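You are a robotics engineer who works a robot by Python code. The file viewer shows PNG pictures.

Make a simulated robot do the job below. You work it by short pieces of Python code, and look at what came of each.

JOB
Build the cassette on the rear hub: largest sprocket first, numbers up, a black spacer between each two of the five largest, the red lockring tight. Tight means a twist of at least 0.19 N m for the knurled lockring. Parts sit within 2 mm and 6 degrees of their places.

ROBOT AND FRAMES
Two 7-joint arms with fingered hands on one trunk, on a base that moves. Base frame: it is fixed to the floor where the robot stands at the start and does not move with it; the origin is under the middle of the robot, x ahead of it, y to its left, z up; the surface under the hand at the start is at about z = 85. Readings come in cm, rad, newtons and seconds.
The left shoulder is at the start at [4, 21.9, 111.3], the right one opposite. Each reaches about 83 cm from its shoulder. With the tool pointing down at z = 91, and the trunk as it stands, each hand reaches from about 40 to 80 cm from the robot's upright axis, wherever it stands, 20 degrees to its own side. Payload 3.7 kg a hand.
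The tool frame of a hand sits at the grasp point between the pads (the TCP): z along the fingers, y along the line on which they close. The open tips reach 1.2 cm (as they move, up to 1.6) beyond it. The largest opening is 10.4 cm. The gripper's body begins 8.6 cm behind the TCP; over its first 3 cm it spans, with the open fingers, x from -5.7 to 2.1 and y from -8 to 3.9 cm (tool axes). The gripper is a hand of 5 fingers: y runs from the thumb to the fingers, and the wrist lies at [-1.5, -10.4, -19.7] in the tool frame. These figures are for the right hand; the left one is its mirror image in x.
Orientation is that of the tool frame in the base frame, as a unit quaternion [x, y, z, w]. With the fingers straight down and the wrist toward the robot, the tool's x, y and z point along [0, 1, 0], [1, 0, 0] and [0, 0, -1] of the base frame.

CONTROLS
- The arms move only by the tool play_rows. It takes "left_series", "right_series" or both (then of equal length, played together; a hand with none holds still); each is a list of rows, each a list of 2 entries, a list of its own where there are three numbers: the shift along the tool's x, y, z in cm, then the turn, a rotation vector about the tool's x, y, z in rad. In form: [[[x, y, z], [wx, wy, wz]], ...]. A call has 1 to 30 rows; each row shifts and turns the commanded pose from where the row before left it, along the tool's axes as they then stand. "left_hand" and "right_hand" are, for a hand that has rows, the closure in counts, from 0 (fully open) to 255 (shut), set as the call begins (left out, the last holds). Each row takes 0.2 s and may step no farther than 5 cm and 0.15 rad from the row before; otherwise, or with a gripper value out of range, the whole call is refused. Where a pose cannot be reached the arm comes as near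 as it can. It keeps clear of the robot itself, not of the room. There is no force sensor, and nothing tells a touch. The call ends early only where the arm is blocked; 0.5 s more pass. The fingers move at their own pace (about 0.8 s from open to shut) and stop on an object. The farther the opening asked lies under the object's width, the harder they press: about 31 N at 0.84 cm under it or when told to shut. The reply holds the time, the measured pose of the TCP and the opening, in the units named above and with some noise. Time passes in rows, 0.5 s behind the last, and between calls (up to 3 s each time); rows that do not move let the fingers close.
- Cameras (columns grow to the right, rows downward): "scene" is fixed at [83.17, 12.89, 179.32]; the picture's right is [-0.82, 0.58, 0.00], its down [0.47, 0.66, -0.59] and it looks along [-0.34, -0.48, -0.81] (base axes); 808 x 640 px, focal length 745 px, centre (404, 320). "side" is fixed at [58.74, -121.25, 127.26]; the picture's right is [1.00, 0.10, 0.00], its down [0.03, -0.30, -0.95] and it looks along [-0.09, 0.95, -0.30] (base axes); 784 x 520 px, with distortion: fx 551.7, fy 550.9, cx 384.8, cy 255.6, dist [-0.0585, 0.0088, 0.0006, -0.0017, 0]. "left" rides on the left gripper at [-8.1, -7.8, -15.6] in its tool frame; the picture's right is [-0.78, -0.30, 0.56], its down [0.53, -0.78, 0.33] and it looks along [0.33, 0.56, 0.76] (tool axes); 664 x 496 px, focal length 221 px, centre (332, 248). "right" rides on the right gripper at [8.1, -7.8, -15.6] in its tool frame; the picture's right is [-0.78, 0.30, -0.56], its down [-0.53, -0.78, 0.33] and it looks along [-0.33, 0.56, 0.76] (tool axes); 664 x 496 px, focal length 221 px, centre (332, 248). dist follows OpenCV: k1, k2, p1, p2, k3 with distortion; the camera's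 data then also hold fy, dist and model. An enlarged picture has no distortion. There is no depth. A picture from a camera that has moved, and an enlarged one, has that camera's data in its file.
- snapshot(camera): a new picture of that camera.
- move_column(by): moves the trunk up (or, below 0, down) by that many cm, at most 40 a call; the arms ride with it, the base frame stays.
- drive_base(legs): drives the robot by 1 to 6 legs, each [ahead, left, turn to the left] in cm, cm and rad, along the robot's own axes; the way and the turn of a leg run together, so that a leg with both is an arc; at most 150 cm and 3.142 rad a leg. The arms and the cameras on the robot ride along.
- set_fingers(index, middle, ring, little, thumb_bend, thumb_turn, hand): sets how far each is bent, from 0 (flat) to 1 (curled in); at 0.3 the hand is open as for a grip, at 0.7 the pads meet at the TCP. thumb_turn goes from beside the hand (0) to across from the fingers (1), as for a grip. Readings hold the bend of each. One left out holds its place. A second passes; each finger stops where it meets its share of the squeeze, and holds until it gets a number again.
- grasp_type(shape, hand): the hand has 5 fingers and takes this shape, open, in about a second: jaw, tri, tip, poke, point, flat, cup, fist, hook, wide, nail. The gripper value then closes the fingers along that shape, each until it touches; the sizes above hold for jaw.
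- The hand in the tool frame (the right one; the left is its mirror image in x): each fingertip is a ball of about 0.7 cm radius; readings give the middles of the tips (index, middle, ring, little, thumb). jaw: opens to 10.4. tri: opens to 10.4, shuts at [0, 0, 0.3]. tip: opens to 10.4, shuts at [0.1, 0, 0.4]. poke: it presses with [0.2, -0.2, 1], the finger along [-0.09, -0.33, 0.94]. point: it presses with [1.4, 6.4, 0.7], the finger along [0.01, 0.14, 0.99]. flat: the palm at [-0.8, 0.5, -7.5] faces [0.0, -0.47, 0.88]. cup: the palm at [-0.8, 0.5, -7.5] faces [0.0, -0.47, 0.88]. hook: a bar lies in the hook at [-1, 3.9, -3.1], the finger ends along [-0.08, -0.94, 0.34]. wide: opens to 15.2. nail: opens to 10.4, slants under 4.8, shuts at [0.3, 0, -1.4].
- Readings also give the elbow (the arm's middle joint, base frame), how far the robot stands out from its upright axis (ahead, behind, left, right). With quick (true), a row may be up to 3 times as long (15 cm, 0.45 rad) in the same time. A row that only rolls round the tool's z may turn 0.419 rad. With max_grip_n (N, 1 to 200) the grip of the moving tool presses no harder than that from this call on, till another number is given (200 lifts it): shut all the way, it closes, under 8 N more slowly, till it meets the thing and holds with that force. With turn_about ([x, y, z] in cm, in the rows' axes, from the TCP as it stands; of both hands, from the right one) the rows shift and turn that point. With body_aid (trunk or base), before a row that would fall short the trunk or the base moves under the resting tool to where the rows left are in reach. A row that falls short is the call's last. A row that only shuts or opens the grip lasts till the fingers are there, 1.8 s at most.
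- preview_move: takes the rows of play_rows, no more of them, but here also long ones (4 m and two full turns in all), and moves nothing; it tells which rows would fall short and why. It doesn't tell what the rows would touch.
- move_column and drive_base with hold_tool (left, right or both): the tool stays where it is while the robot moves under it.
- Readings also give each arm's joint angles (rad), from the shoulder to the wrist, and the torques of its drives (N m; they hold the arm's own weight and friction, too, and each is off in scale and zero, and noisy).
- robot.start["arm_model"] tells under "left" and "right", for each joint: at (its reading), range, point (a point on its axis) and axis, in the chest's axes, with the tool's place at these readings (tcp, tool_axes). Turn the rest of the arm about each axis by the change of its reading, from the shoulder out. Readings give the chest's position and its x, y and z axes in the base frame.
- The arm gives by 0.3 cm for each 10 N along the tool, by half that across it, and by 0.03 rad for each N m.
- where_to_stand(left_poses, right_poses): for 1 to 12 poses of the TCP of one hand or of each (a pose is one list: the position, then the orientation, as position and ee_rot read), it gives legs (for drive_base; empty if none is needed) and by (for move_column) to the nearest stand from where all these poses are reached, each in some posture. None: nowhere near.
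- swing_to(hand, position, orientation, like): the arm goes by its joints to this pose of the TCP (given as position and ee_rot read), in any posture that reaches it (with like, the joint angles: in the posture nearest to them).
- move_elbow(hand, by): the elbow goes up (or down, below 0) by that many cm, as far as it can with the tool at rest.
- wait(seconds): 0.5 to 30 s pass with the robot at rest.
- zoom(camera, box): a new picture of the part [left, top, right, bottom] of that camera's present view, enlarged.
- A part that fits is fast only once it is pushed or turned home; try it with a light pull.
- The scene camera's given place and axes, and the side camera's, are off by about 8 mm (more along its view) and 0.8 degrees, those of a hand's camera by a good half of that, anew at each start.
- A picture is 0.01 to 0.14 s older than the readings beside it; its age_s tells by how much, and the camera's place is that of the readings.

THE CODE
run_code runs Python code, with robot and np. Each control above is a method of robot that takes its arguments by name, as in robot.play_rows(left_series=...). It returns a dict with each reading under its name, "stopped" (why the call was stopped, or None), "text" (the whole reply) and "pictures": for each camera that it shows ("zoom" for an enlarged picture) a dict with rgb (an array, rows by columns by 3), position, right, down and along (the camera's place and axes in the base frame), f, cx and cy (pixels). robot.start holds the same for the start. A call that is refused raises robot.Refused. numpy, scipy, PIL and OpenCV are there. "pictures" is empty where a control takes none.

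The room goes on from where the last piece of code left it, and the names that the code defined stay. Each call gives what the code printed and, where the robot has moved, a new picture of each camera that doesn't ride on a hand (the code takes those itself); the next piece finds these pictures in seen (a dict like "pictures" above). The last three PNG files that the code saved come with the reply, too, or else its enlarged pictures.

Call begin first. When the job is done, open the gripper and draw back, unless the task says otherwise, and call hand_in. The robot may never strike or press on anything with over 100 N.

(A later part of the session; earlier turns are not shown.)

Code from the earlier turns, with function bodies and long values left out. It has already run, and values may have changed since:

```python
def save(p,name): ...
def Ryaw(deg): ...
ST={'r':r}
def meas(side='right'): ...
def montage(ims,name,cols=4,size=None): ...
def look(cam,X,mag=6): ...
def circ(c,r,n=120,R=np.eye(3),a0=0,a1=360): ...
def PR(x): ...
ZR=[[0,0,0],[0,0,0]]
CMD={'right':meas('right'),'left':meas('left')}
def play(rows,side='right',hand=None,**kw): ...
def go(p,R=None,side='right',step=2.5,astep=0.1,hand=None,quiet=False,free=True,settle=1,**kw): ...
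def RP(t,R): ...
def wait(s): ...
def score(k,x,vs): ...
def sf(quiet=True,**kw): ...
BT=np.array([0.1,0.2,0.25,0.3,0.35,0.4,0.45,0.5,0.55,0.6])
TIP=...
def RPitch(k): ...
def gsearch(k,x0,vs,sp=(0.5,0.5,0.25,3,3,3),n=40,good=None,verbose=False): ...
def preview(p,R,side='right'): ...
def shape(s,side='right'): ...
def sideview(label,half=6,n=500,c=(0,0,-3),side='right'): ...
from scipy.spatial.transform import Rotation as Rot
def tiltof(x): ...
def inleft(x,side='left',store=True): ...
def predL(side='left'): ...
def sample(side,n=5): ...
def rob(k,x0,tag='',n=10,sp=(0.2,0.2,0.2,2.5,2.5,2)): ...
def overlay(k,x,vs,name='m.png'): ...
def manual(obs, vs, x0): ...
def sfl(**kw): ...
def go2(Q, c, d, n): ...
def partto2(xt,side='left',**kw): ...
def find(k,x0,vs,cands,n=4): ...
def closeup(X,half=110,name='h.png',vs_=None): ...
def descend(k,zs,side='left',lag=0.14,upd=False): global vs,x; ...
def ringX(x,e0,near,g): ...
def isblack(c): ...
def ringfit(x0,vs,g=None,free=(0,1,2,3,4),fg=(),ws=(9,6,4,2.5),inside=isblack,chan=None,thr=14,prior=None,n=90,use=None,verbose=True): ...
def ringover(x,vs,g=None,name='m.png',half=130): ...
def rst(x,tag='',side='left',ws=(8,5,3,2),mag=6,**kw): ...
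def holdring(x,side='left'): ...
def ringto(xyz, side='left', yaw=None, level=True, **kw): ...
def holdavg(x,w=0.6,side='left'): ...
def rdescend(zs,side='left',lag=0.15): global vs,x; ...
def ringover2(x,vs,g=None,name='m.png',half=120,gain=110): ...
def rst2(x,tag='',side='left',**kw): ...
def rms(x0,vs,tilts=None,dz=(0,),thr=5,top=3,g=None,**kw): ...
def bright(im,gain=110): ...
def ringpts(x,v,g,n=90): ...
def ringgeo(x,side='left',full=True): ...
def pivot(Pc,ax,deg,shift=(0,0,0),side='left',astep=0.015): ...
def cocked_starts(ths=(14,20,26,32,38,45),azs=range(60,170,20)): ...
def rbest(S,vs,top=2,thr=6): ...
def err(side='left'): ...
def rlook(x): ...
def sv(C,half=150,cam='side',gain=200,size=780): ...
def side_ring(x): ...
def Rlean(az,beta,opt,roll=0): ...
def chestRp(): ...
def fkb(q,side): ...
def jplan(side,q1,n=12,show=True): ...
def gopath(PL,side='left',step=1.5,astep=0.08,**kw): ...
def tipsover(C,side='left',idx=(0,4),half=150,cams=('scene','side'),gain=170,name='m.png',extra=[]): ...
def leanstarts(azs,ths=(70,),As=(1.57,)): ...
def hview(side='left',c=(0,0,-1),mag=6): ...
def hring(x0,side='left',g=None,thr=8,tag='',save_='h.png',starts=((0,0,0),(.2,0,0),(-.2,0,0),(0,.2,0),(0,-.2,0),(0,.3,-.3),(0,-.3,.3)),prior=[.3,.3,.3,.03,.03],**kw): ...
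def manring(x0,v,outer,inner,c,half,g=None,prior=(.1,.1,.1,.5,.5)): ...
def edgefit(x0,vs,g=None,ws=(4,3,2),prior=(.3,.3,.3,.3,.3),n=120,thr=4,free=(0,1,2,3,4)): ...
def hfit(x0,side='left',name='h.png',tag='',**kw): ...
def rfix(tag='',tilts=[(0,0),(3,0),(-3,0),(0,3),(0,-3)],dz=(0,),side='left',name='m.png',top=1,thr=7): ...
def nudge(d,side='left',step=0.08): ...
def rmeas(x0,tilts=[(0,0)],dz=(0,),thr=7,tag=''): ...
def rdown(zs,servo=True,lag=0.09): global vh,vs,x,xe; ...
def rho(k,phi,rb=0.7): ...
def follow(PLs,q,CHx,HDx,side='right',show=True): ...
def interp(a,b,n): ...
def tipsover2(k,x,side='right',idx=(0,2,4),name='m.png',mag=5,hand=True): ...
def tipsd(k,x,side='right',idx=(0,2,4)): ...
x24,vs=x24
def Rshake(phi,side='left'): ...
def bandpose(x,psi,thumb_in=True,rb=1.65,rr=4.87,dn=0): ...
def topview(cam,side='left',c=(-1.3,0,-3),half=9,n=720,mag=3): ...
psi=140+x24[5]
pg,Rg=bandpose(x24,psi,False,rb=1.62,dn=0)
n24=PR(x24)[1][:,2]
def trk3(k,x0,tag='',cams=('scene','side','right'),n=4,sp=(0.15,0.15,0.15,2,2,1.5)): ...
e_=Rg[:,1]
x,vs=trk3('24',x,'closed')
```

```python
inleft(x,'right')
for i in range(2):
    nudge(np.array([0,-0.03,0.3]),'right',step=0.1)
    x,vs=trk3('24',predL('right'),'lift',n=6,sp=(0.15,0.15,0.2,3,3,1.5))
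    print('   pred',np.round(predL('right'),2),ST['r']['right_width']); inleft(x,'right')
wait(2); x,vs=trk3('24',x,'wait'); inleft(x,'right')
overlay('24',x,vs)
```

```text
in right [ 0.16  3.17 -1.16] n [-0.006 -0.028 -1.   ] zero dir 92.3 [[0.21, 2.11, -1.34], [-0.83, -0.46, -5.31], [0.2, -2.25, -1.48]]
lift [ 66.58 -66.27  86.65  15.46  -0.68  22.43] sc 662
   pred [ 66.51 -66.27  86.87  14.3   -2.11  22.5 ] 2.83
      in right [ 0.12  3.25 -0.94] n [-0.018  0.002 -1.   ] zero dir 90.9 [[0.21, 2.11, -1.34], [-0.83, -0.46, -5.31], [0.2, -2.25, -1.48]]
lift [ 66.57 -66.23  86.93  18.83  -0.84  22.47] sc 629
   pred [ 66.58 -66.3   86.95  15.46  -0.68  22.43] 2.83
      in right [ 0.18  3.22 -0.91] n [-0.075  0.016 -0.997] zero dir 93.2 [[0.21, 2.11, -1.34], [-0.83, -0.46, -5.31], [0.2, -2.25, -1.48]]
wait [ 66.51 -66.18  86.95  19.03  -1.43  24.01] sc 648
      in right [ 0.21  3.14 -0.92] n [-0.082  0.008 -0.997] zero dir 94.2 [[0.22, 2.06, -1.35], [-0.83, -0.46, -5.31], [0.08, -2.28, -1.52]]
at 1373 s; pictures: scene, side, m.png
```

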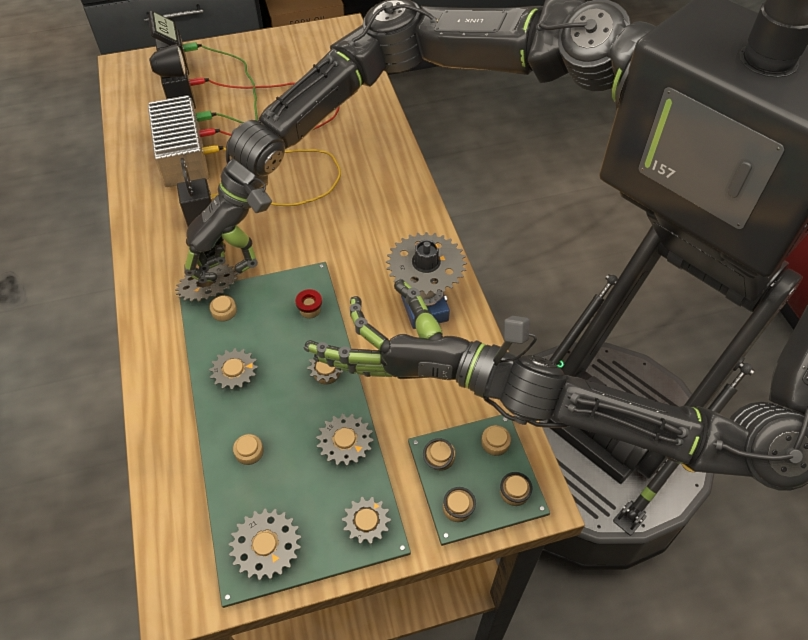

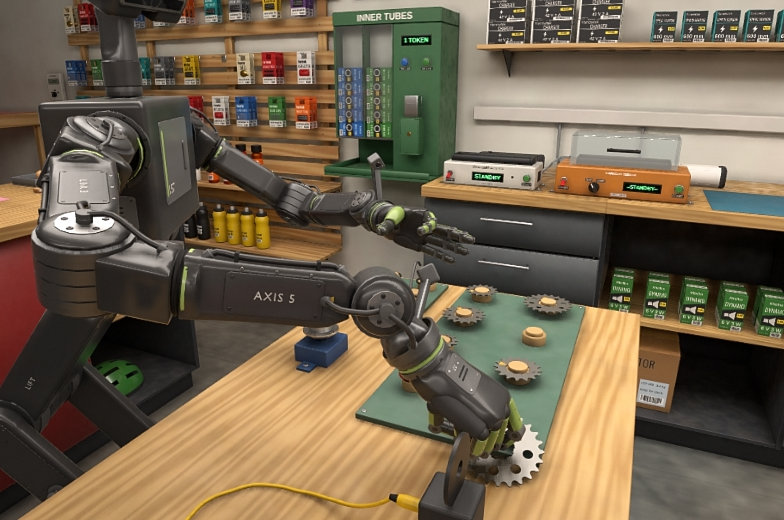

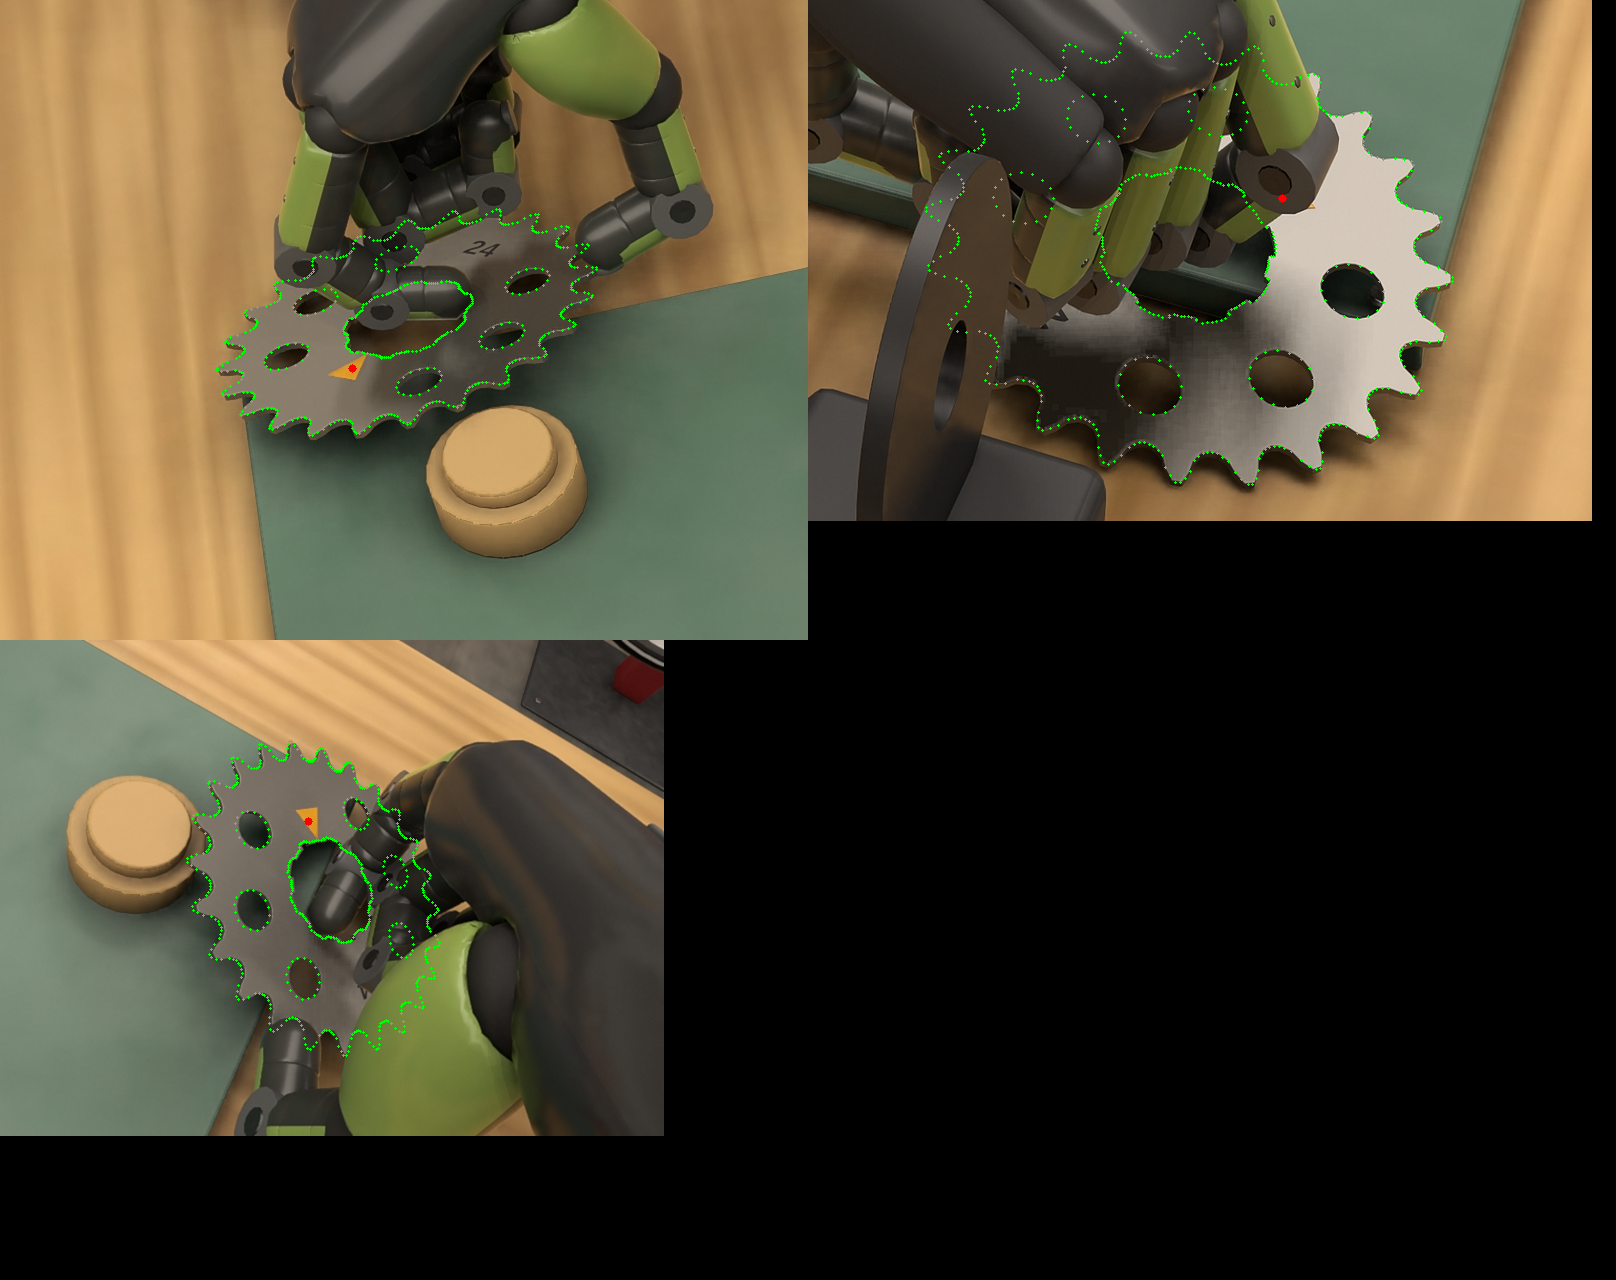

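```python
def rollto(dz,dang,tag,k='24',side='right',n=6):
    global x,vs
    xp=predL(side); t,Rd=PR(xp); nn=Rd[:,2]; ax=np.cross(nn,[0,0,1.]); th=np.degrees(np.arcsin(np.linalg.norm(ax))); ax/=np.linalg.norm(ax)
    Q=Rot.from_rotvec(ax*np.radians(min(dang,th))).as_matrix()
    partto2(RP(t+[0,0,dz],Q@Rd),side=side,step=0.12,astep=0.03,quiet=True,free=False)
    xp=predL(side); x,vs=trk3(k,xp,tag,n=n,sp=(0.15,0.15,0.2,3,3,1.5))
    t,Rd=PR(x); print('   pred',np.round(xp,2),ST['r'][side+'_width'],'low %.2f'%(circ(t,RPitch(k),360,Rd)[:,2].min()-0.17)); inleft(x,side)
rollto(0.25,4,'a')
rollto(0.25,5,'b')
overlay('24',x,vs)
```

```text
a [ 66.52 -66.22  87.17  21.82  -1.17  24.41] sc 763
   pred [ 66.51 -66.18  87.2   15.05  -1.13  24.01] 2.8 low 85.19
      in right [ 0.17  3.16 -0.9 ] n [-0.194  0.042 -0.98 ] zero dir 98.5 [[0.22, 2.06, -1.35], [-0.83, -0.46, -5.31], [0.08, -2.28, -1.52]]
b [ 66.5  -66.14  87.33  23.71  -3.1   23.44] sc 660
   pred [ 66.52 -66.22  87.42  16.83  -0.9   24.41] 2.75 low 85.19
      in right [ 0.23  3.13 -0.8 ] n [-0.316  0.041 -0.948] zero dir 105.7 [[0.22, 2.17, -1.41], [-0.94, -0.32, -5.56], [0.21, -2.3, -1.46]]
at 1376 s; pictures: scene, side, m.png
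```

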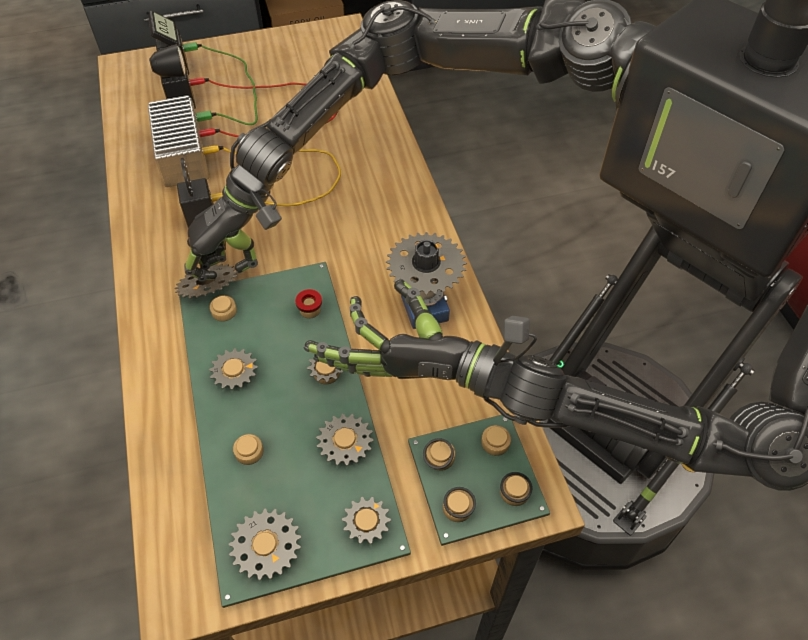

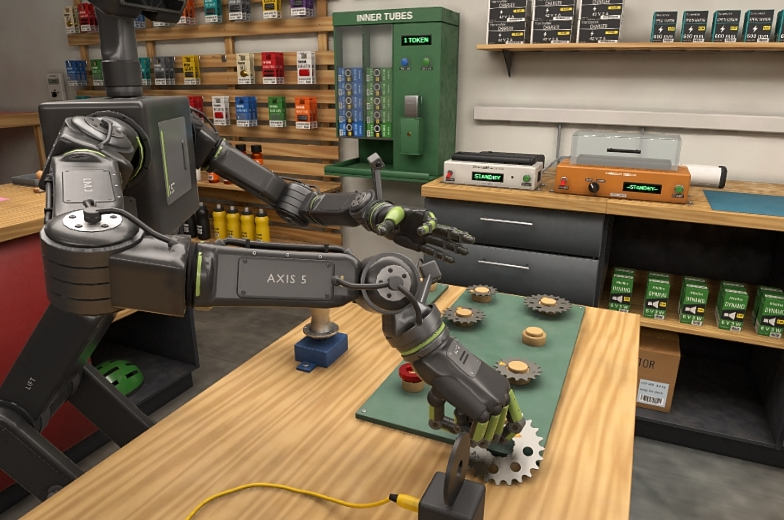

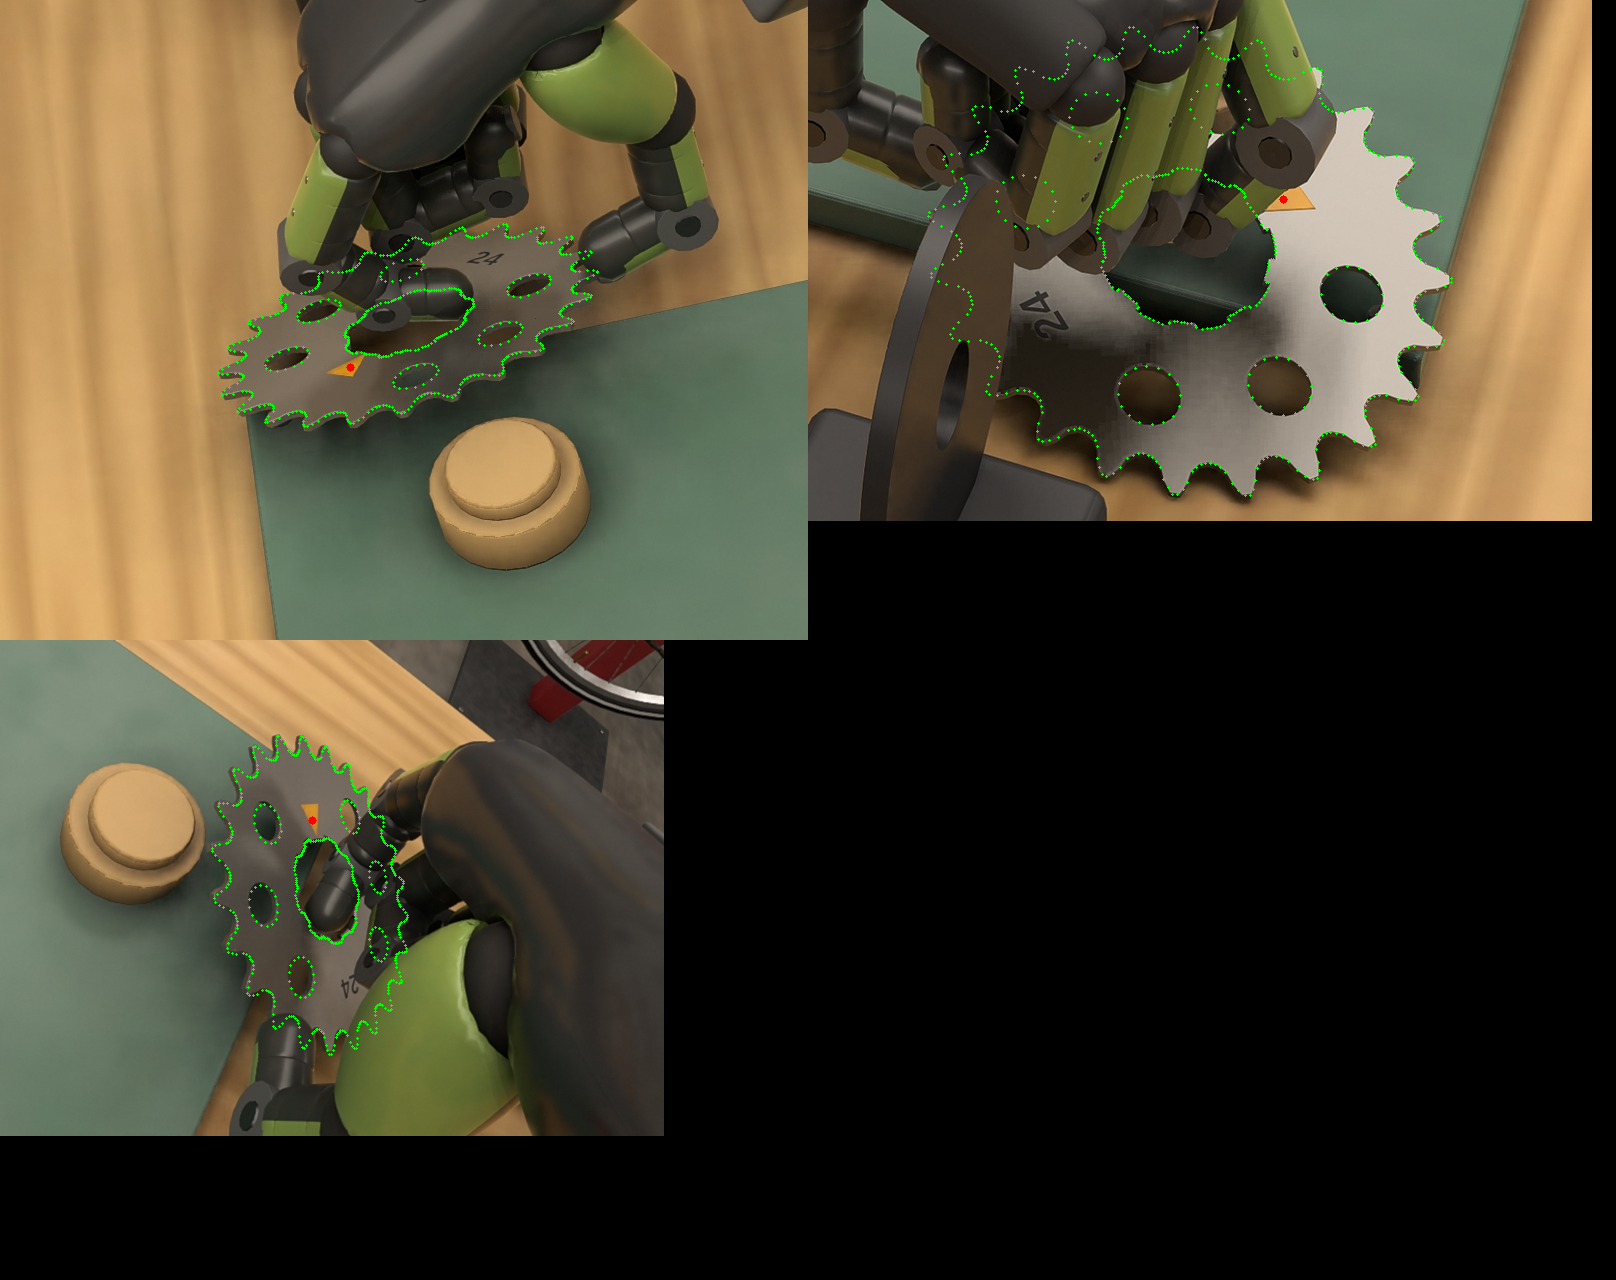

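```python
def status(tag,k='24',side='right',n=5,x0=None,cams=None,sp=(0.15,0.15,0.2,3,3,1.5)):
    global x,vs
    xp=predL(side) if x0 is None else x0
    x,vs=trk3(k,xp,tag,n=n,sp=sp,cams=cams or ('scene','side',side))
    t,Rd=PR(x); p,R=meas(side); T=p+np.array(ST['r'][side+'_fingertips'])[[0,4]]@R.T; D=(T-t)@Rd
    u=(D[1]-D[0])[:2]; u/=np.linalg.norm(u); offs=u[0]*D[0][1]-u[1]*D[0][0]
    print('   w',ST['r'][side+'_width'],'low %.2f'%(circ(t,RPitch(k),360,Rd)[:,2].min()-0.17),'tips r',np.round(np.hypot(D[:,0],D[:,1]),2),'ang',np.round(np.degrees(np.arctan2(D[:,1],D[:,0]))),'n',np.round(D[:,2]+0.09,2),'cog off %.2f'%offs); inleft(x,side)
for i in range(3):
    wait(3); status('t%d'%i)
save(vs[2],'a.png')
```

```text
t0 [ 66.51 -66.13  87.34  23.76  -3.07  23.55] sc 654
   w 2.75 low 85.19 tips r [1.   5.42] ang [120. 136.] n [0.52 0.38] cog off -0.33
      in right [ 0.25  3.13 -0.8 ] n [-0.316  0.041 -0.948] zero dir 105.7 [[0.22, 2.17, -1.41], [-0.87, -0.29, -5.66], [0.21, -2.3, -1.46]]
t1 [ 66.51 -66.13  87.34  23.73  -3.1   23.54] sc 653
   w 2.75 low 85.19 tips r [1.   5.42] ang [120. 136.] n [0.52 0.39] cog off -0.33
      in right [ 0.25  3.13 -0.81] n [-0.316  0.041 -0.948] zero dir 105.7 [[0.22, 2.17, -1.41], [-0.87, -0.29, -5.66], [0.21, -2.3, -1.46]]
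t2 [ 66.51 -66.13  87.34  23.74  -3.11  23.53] sc 656
   w 2.75 low 85.19 tips r [1.   5.42] ang [120. 136.] n [0.52 0.39] cog off -0.33
      in right [ 0.25  3.13 -0.81] n [-0.316  0.041 -0.948] zero dir 105.7 [[0.22, 2.17, -1.41], [-0.87, -0.29, -5.66], [0.21, -2.3, -1.46]]
at 1385 s; pictures: scene, side, a.png
```

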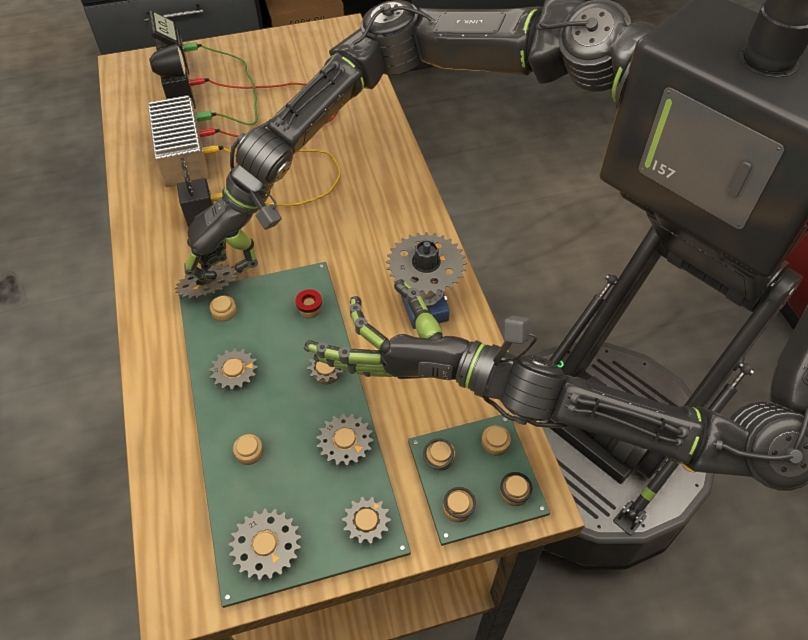

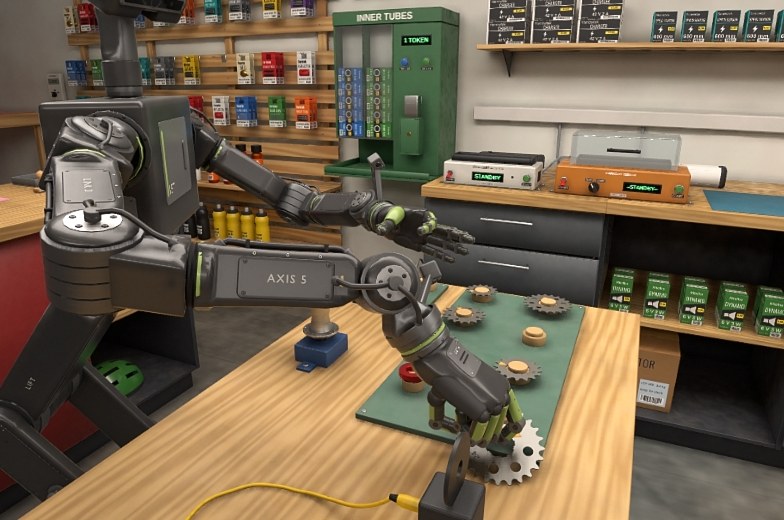

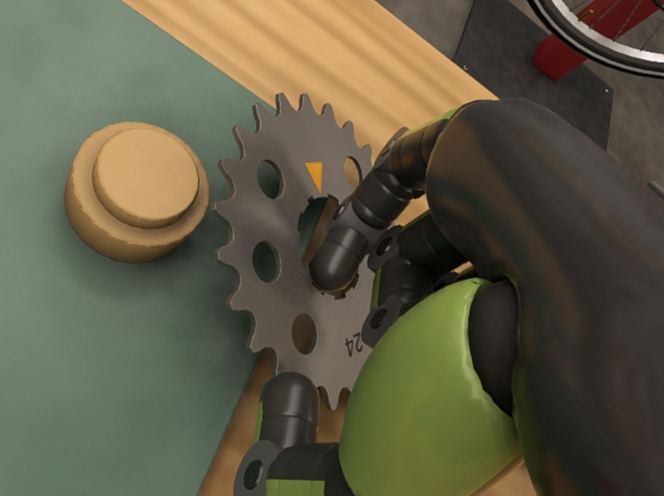

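```python
pc=pg-0.12*e_-0.03*n24
A=CMD['right']; B=(pc+np.array([0.06,-0.03,0.22]),Rg)
for i,(p_,R_) in enumerate(interp(A,B,2)):
    z0=x[2]; dz=p_[2]-CMD['right'][0][2]
    go(p_,R_,step=0.1,astep=0.025,quiet=True,free=False)
    xg=x.copy(); xg[2]+=dz; xg[3]=np.degrees(np.arcsin((xg[2]-85.36)/4.87))
    status('back%d'%i,x0=xg)
overlay('24',x,vs)
```

```text
back0 [ 66.74 -65.74  86.86  17.99  -1.27  26.53] sc 903
   w 0.29 low 85.18 tips r [2.72 4.41] ang [137. 138.] n [0.72 0.92] cog off -0.12
      in right [ 0.64  3.22 -0.7 ] n [-0.14   0.023 -0.99 ] zero dir 96.6 [[0.37, 0.59, -1.26], [-0.9, -0.35, -4.73], [0.25, -1.09, -1.49]]
back1 [ 66.71 -65.77  86.94  17.26  -7.77  25.56] sc 884
   w 0.02 low 85.19 tips r [2.79 3.76] ang [140. 140.] n [0.67 0.88] cog off -0.10
      in right [ 0.69  3.15 -1.18] n [-0.085 -0.105 -0.991] zero dir 101.2 [[0.42, 0.29, -1.38], [-0.72, -0.34, -5.65], [0.31, -0.69, -1.48]]
at 1388 s; pictures: scene, side, m.png
```

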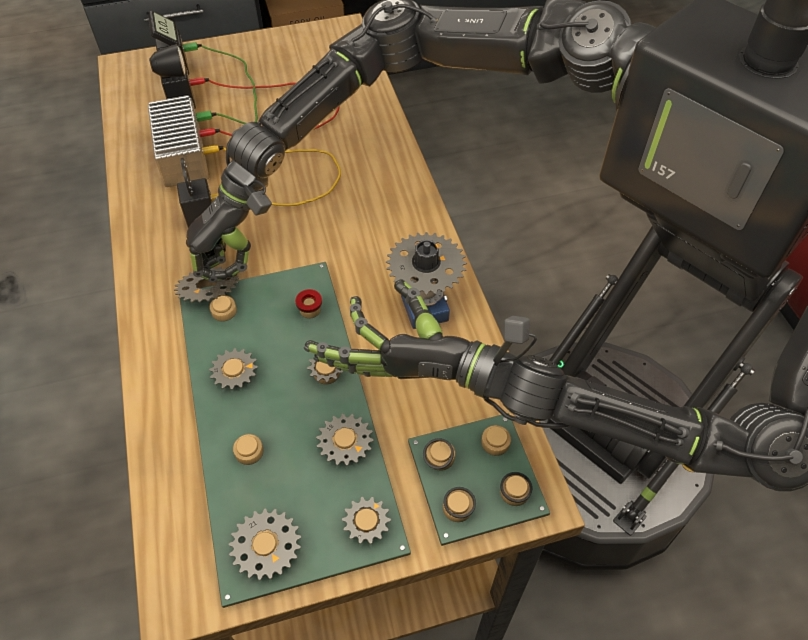

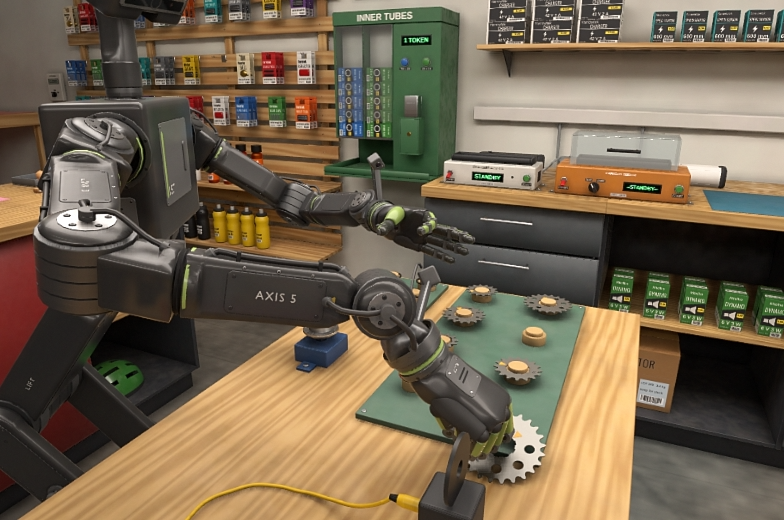

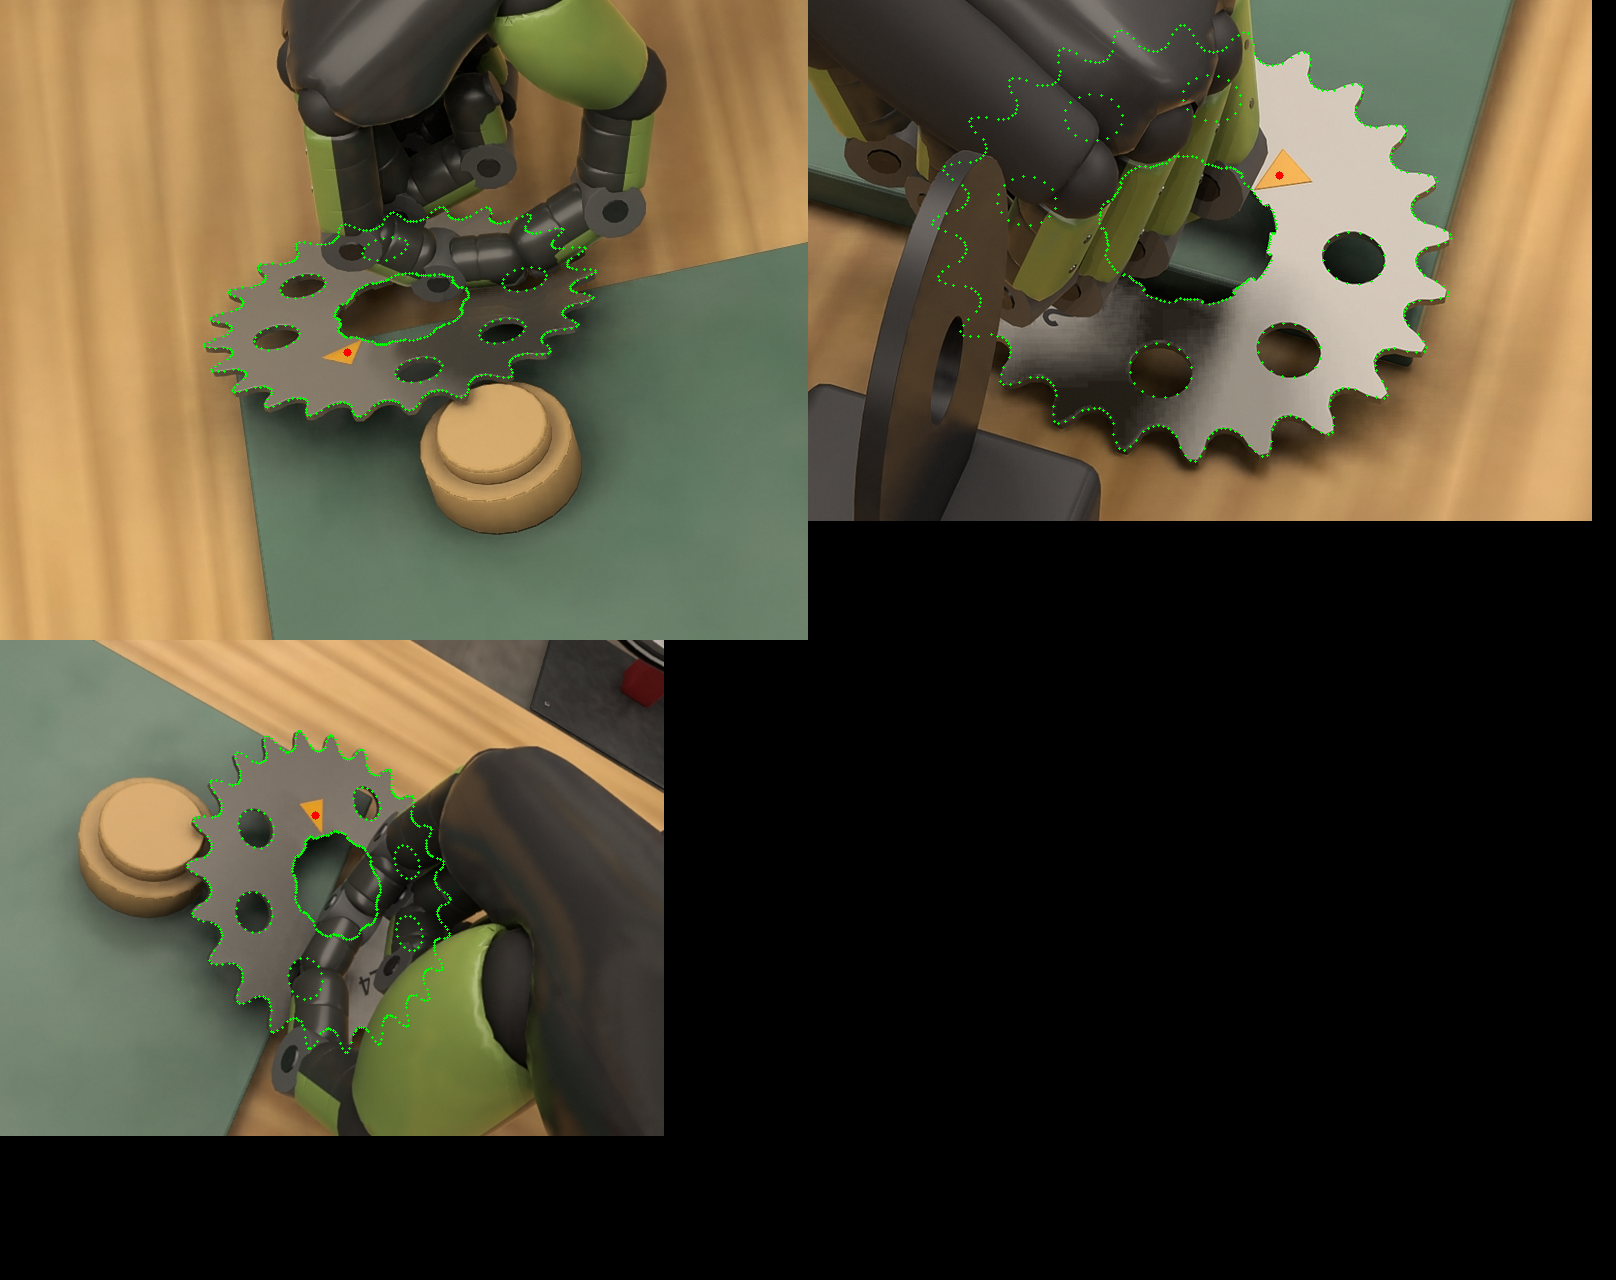

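```python
go(CMD['right'][0]+2.0*n24,step=0.25,quiet=True)
play([ZR]*3,'right',158,max_grip_n=200)
go(CMD['right'][0]+np.array([-3,0,7.]),step=1.0,quiet=True)
x24,vs=trk3('24',np.array([66.74,-65.74,86.86,18,-1.3,26.5]),'rest',n=10,sp=(0.2,0.2,0.2,3,4,1.5))
overlay('24',x24,vs)
```

```text
rest [ 66.74 -65.75  86.86  18.06   0.62  26.75] sc 1216
at 1394 s; pictures: scene, side, m.png
```

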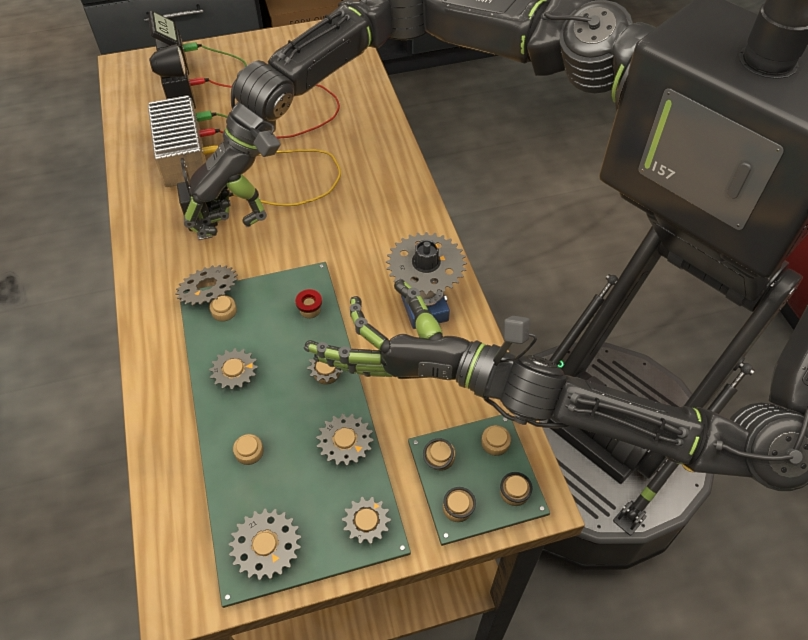

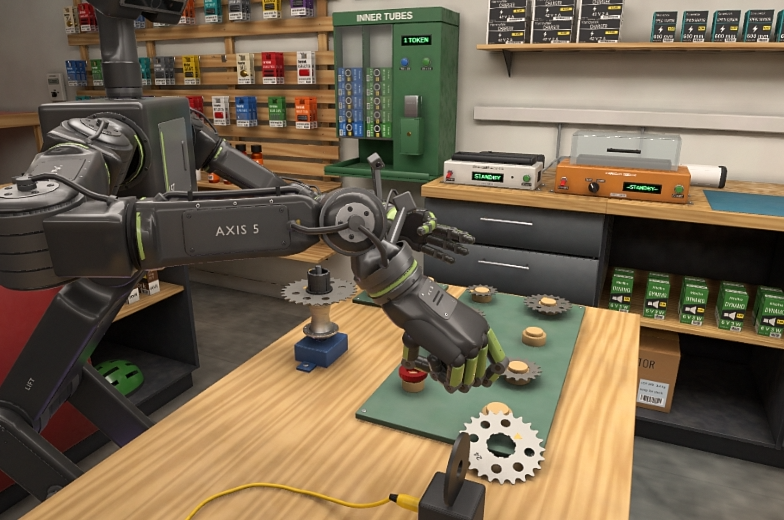

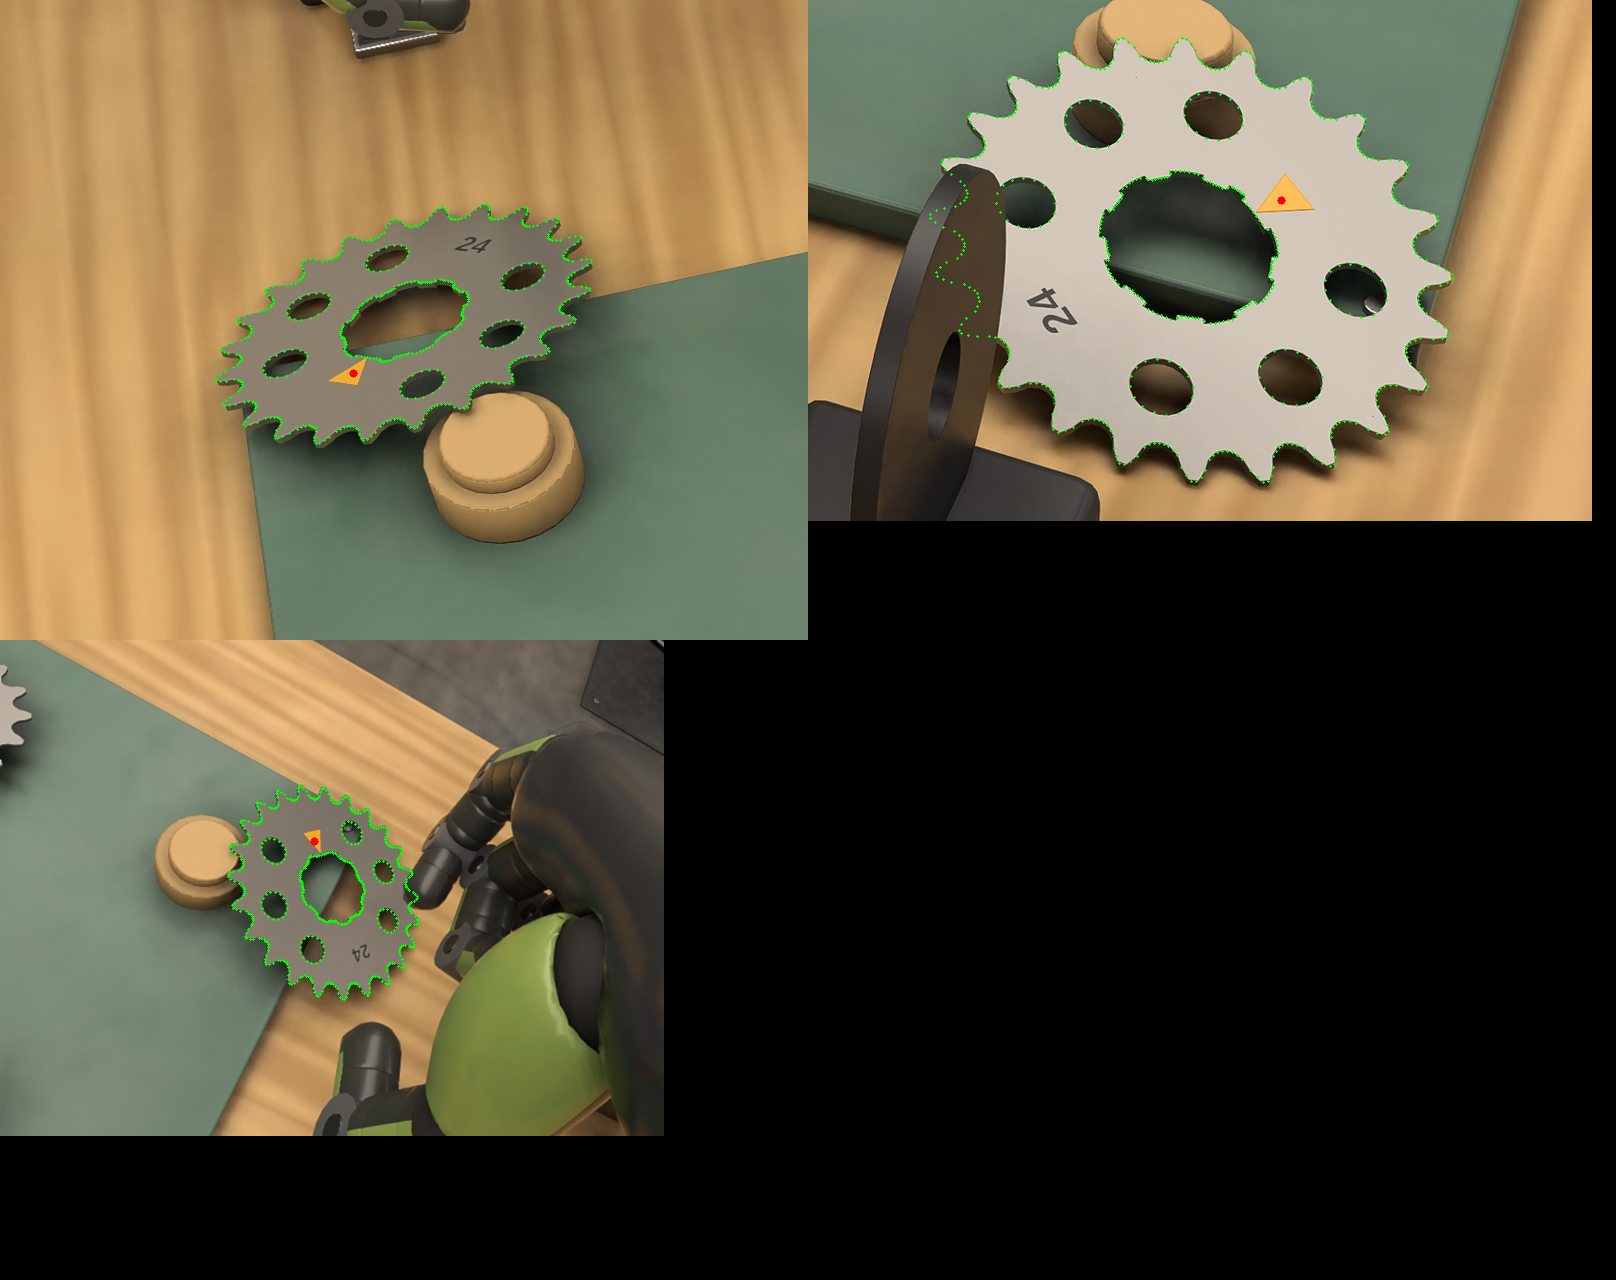

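```python
print(BT)
for f in TIP: print(f); print(np.round(TIP[f],2))
ims=[]
for (bf,bt) in ((0.5,0.8),(0.5,0.9),(0.45,1.0)):
    ST['r']=robot.set_fingers(hand='left',index=bf,middle=bf,ring=bf,little=0.3,thumb_bend=bt,thumb_turn=1.0); wait(0.5)
    print(bf,bt,ST['r']['left_fingertips'],ST['r']['left_bend'])
    ims.append(topview('scene',c=(-0.4,0,-3),half=7,n=560,mag=4))
montage(ims,'m.png',cols=3)
```

```text
[0.1  0.2  0.25 0.3  0.35 0.4  0.45 0.5  0.55 0.6 ]
index
[[ 0.99  8.63 -1.29]
 [ 0.82  7.26 -0.39]
 [ 0.72  6.57 -0.01]
 [ 0.6   5.88  0.3 ]
 [ 0.6   5.33  0.39]
 [ 0.58  4.66  0.44]
 [ 0.59  3.98  0.43]
 [ 0.6   3.35  0.45]
 [ 0.6   2.7   0.45]
 [ 0.6   2.03  0.45]]
middle
[[-1.14  9.16 -0.73]
 [-1.1   7.62  0.1 ]
 [-1.08  6.83  0.35]
 [-1.08  5.9   0.43]
 [-1.1   5.33  0.36]
 [-1.1   4.62  0.39]
 [-1.1   4.    0.42]
 [-1.1   3.35  0.4 ]
 [-1.1   2.7   0.4 ]
 [-1.1   2.03  0.4 ]]
ring
[[-3.    8.7  -1.3 ]
 [-2.96  7.34 -0.49]
 [-2.85  6.66 -0.2 ]
 [-2.72  5.97  0.01]
 [-2.7   5.3   0.02]
 [-2.7   4.7   0.01]
 [-2.75  4.03  0.01]
 [-2.72  3.4   0.  ]
 [-2.72  2.75  0.  ]
 [-2.72  2.1   0.  ]]
thumb
[[ 0.1  -7.56 -0.61]
 [ 0.1  -6.7  -0.23]
 [ 0.08 -6.32 -0.03]
 [ 0.03 -5.93  0.17]
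 [ 0.03 -5.31  0.3 ]
 [ 0.   -4.66  0.31]
 [ 0.   -4.05  0.33]
 [ 0.   -3.45  0.3 ]
 [ 0.   -2.8   0.33]
 [ 0.   -2.15  0.35]]
0.5 0.8 [[-0.58, 3.34, 0.34], [1.09, 3.43, 0.53], [2.83, 3.36, -0.07], [4.36, 5.69, -1.91], [-0.37, 1.07, -0.53]] [0.5, 0.49, 0.5, 0.3, 0.83, 1.0]
0.5 0.9 [[-0.58, 3.34, 0.34], [1.08, 3.31, 0.43], [2.83, 3.36, -0.07], [4.36, 5.69, -1.91], [-1.99, 2.01, -1.35]] [0.5, 0.5, 0.5, 0.3, 1.0, 0.62]
0.45 1.0 [[-0.65, 3.99, 0.45], [1.2, 3.86, 0.5], [2.78, 4.02, -0.04], [4.36, 5.69, -1.91], [-3.06, 3.73, -3.99]] [0.46, 0.45, 0.45, 0.3, 1.0, 0.36]
at 1399 s; pictures: scene, side, m.png
```

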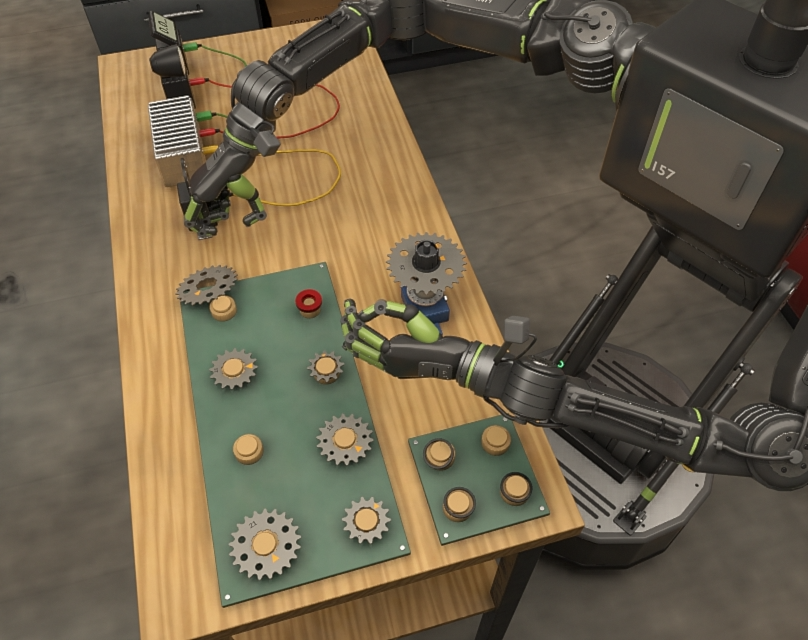

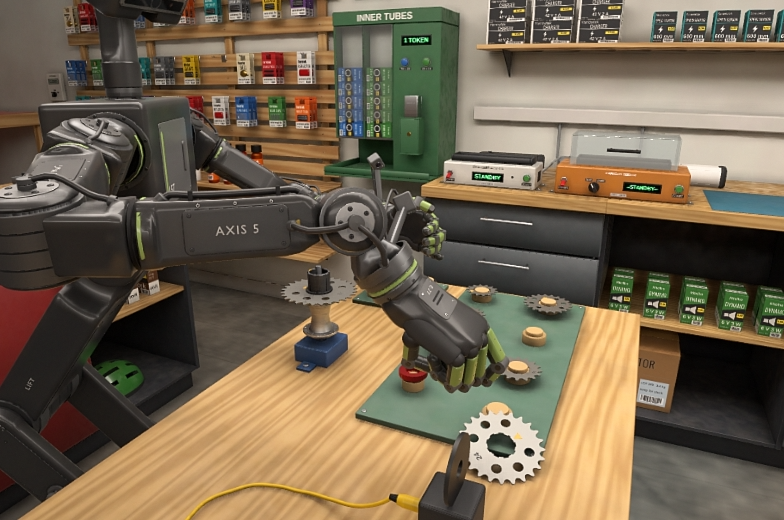

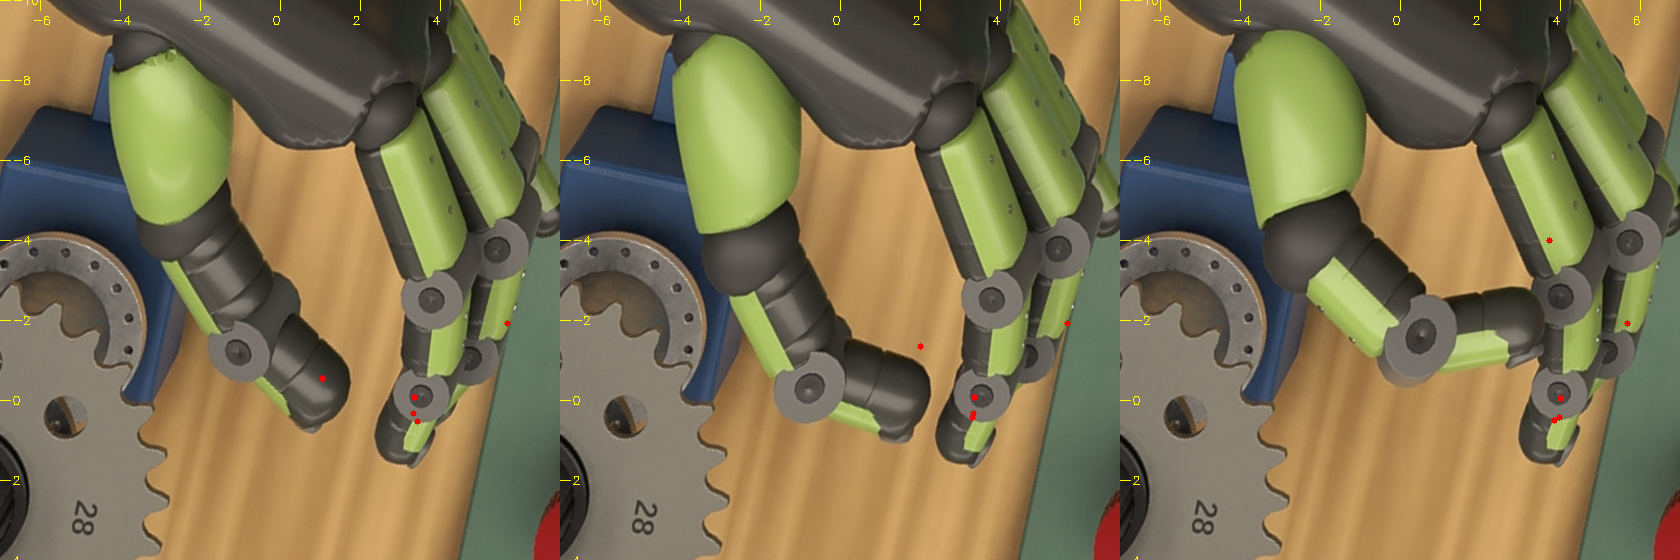

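```python
ST['r']=robot.set_fingers(hand='left',index=0.4,middle=0.4,ring=0.4,little=0.3,thumb_bend=0.4,thumb_turn=1.0)
go([62,-58,103],Ryaw(5),step=1.5,quiet=True)
shape('jaw','right'); play([ZR]*2,'right',0,max_grip_n=200)
sf(index=0.45,middle=0.45,ring=1.0,little=1.0,thumb_bend=0.7,thumb_turn=1.0); wait(0.5)
TT=[]
for b in (0.70,0.72,0.74,0.75,0.76,0.77,0.78,0.79,0.80,0.81,0.82,0.83,0.84):
    sf(thumb_bend=b); TT.append([b]+ST['r']['right_fingertips'][4])
print(np.array(TT)); print(ST['r']['right_fingertips'])
sf(thumb_bend=0.70); sf(index=0.585,middle=0.585); sf(thumb_bend=0.79); wait(0.5)
ims=[sideview('t.79',half=6,n=600,c=(0,0,-2.5))]
print(ST['r']['right_bend'])
vh_=hview('right',c=(0,1,-1),mag=3)
montage(ims+[vh_['rgb']],'m.png',cols=2)
```

```text
[[ 0.7  -0.01 -0.79  0.31]
 [ 0.72  0.06 -0.44  0.21]
 [ 0.74  0.17  0.04  0.11]
 [ 0.75  0.18  0.21 -0.04]
 [ 0.76  0.22  0.41 -0.05]
 [ 0.77  0.35  0.43 -0.28]
 [ 0.78  0.32  0.68 -0.3 ]
 [ 0.79  0.27  0.88 -0.33]
 [ 0.8   0.38  1.07 -0.54]
 [ 0.81  0.45  1.15 -0.67]
 [ 0.82  0.47  1.41 -0.76]
 [ 0.83  0.47  1.4  -0.94]
 [ 0.84  0.66  1.69 -0.99]]
[[0.61, 3.86, 0.4], [-1.13, 4.01, 0.38], [-2.47, -0.95, -6.18], [-3.57, -0.91, -6.71], [0.66, 1.69, -0.99]]
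t.79 [[0.64, 2.29, 0.36], [-1.11, 2.29, 0.44], [-2.47, -0.95, -6.18], [-3.57, -0.91, -6.71], [0.41, 0.92, -0.41]] [0.58, 0.58, 1.0, 1.0, 0.79, 1.0] 0.08
[0.58, 0.58, 1.0, 1.0, 0.79, 1.0]
at 1423 s; pictures: scene, side, m.png
```

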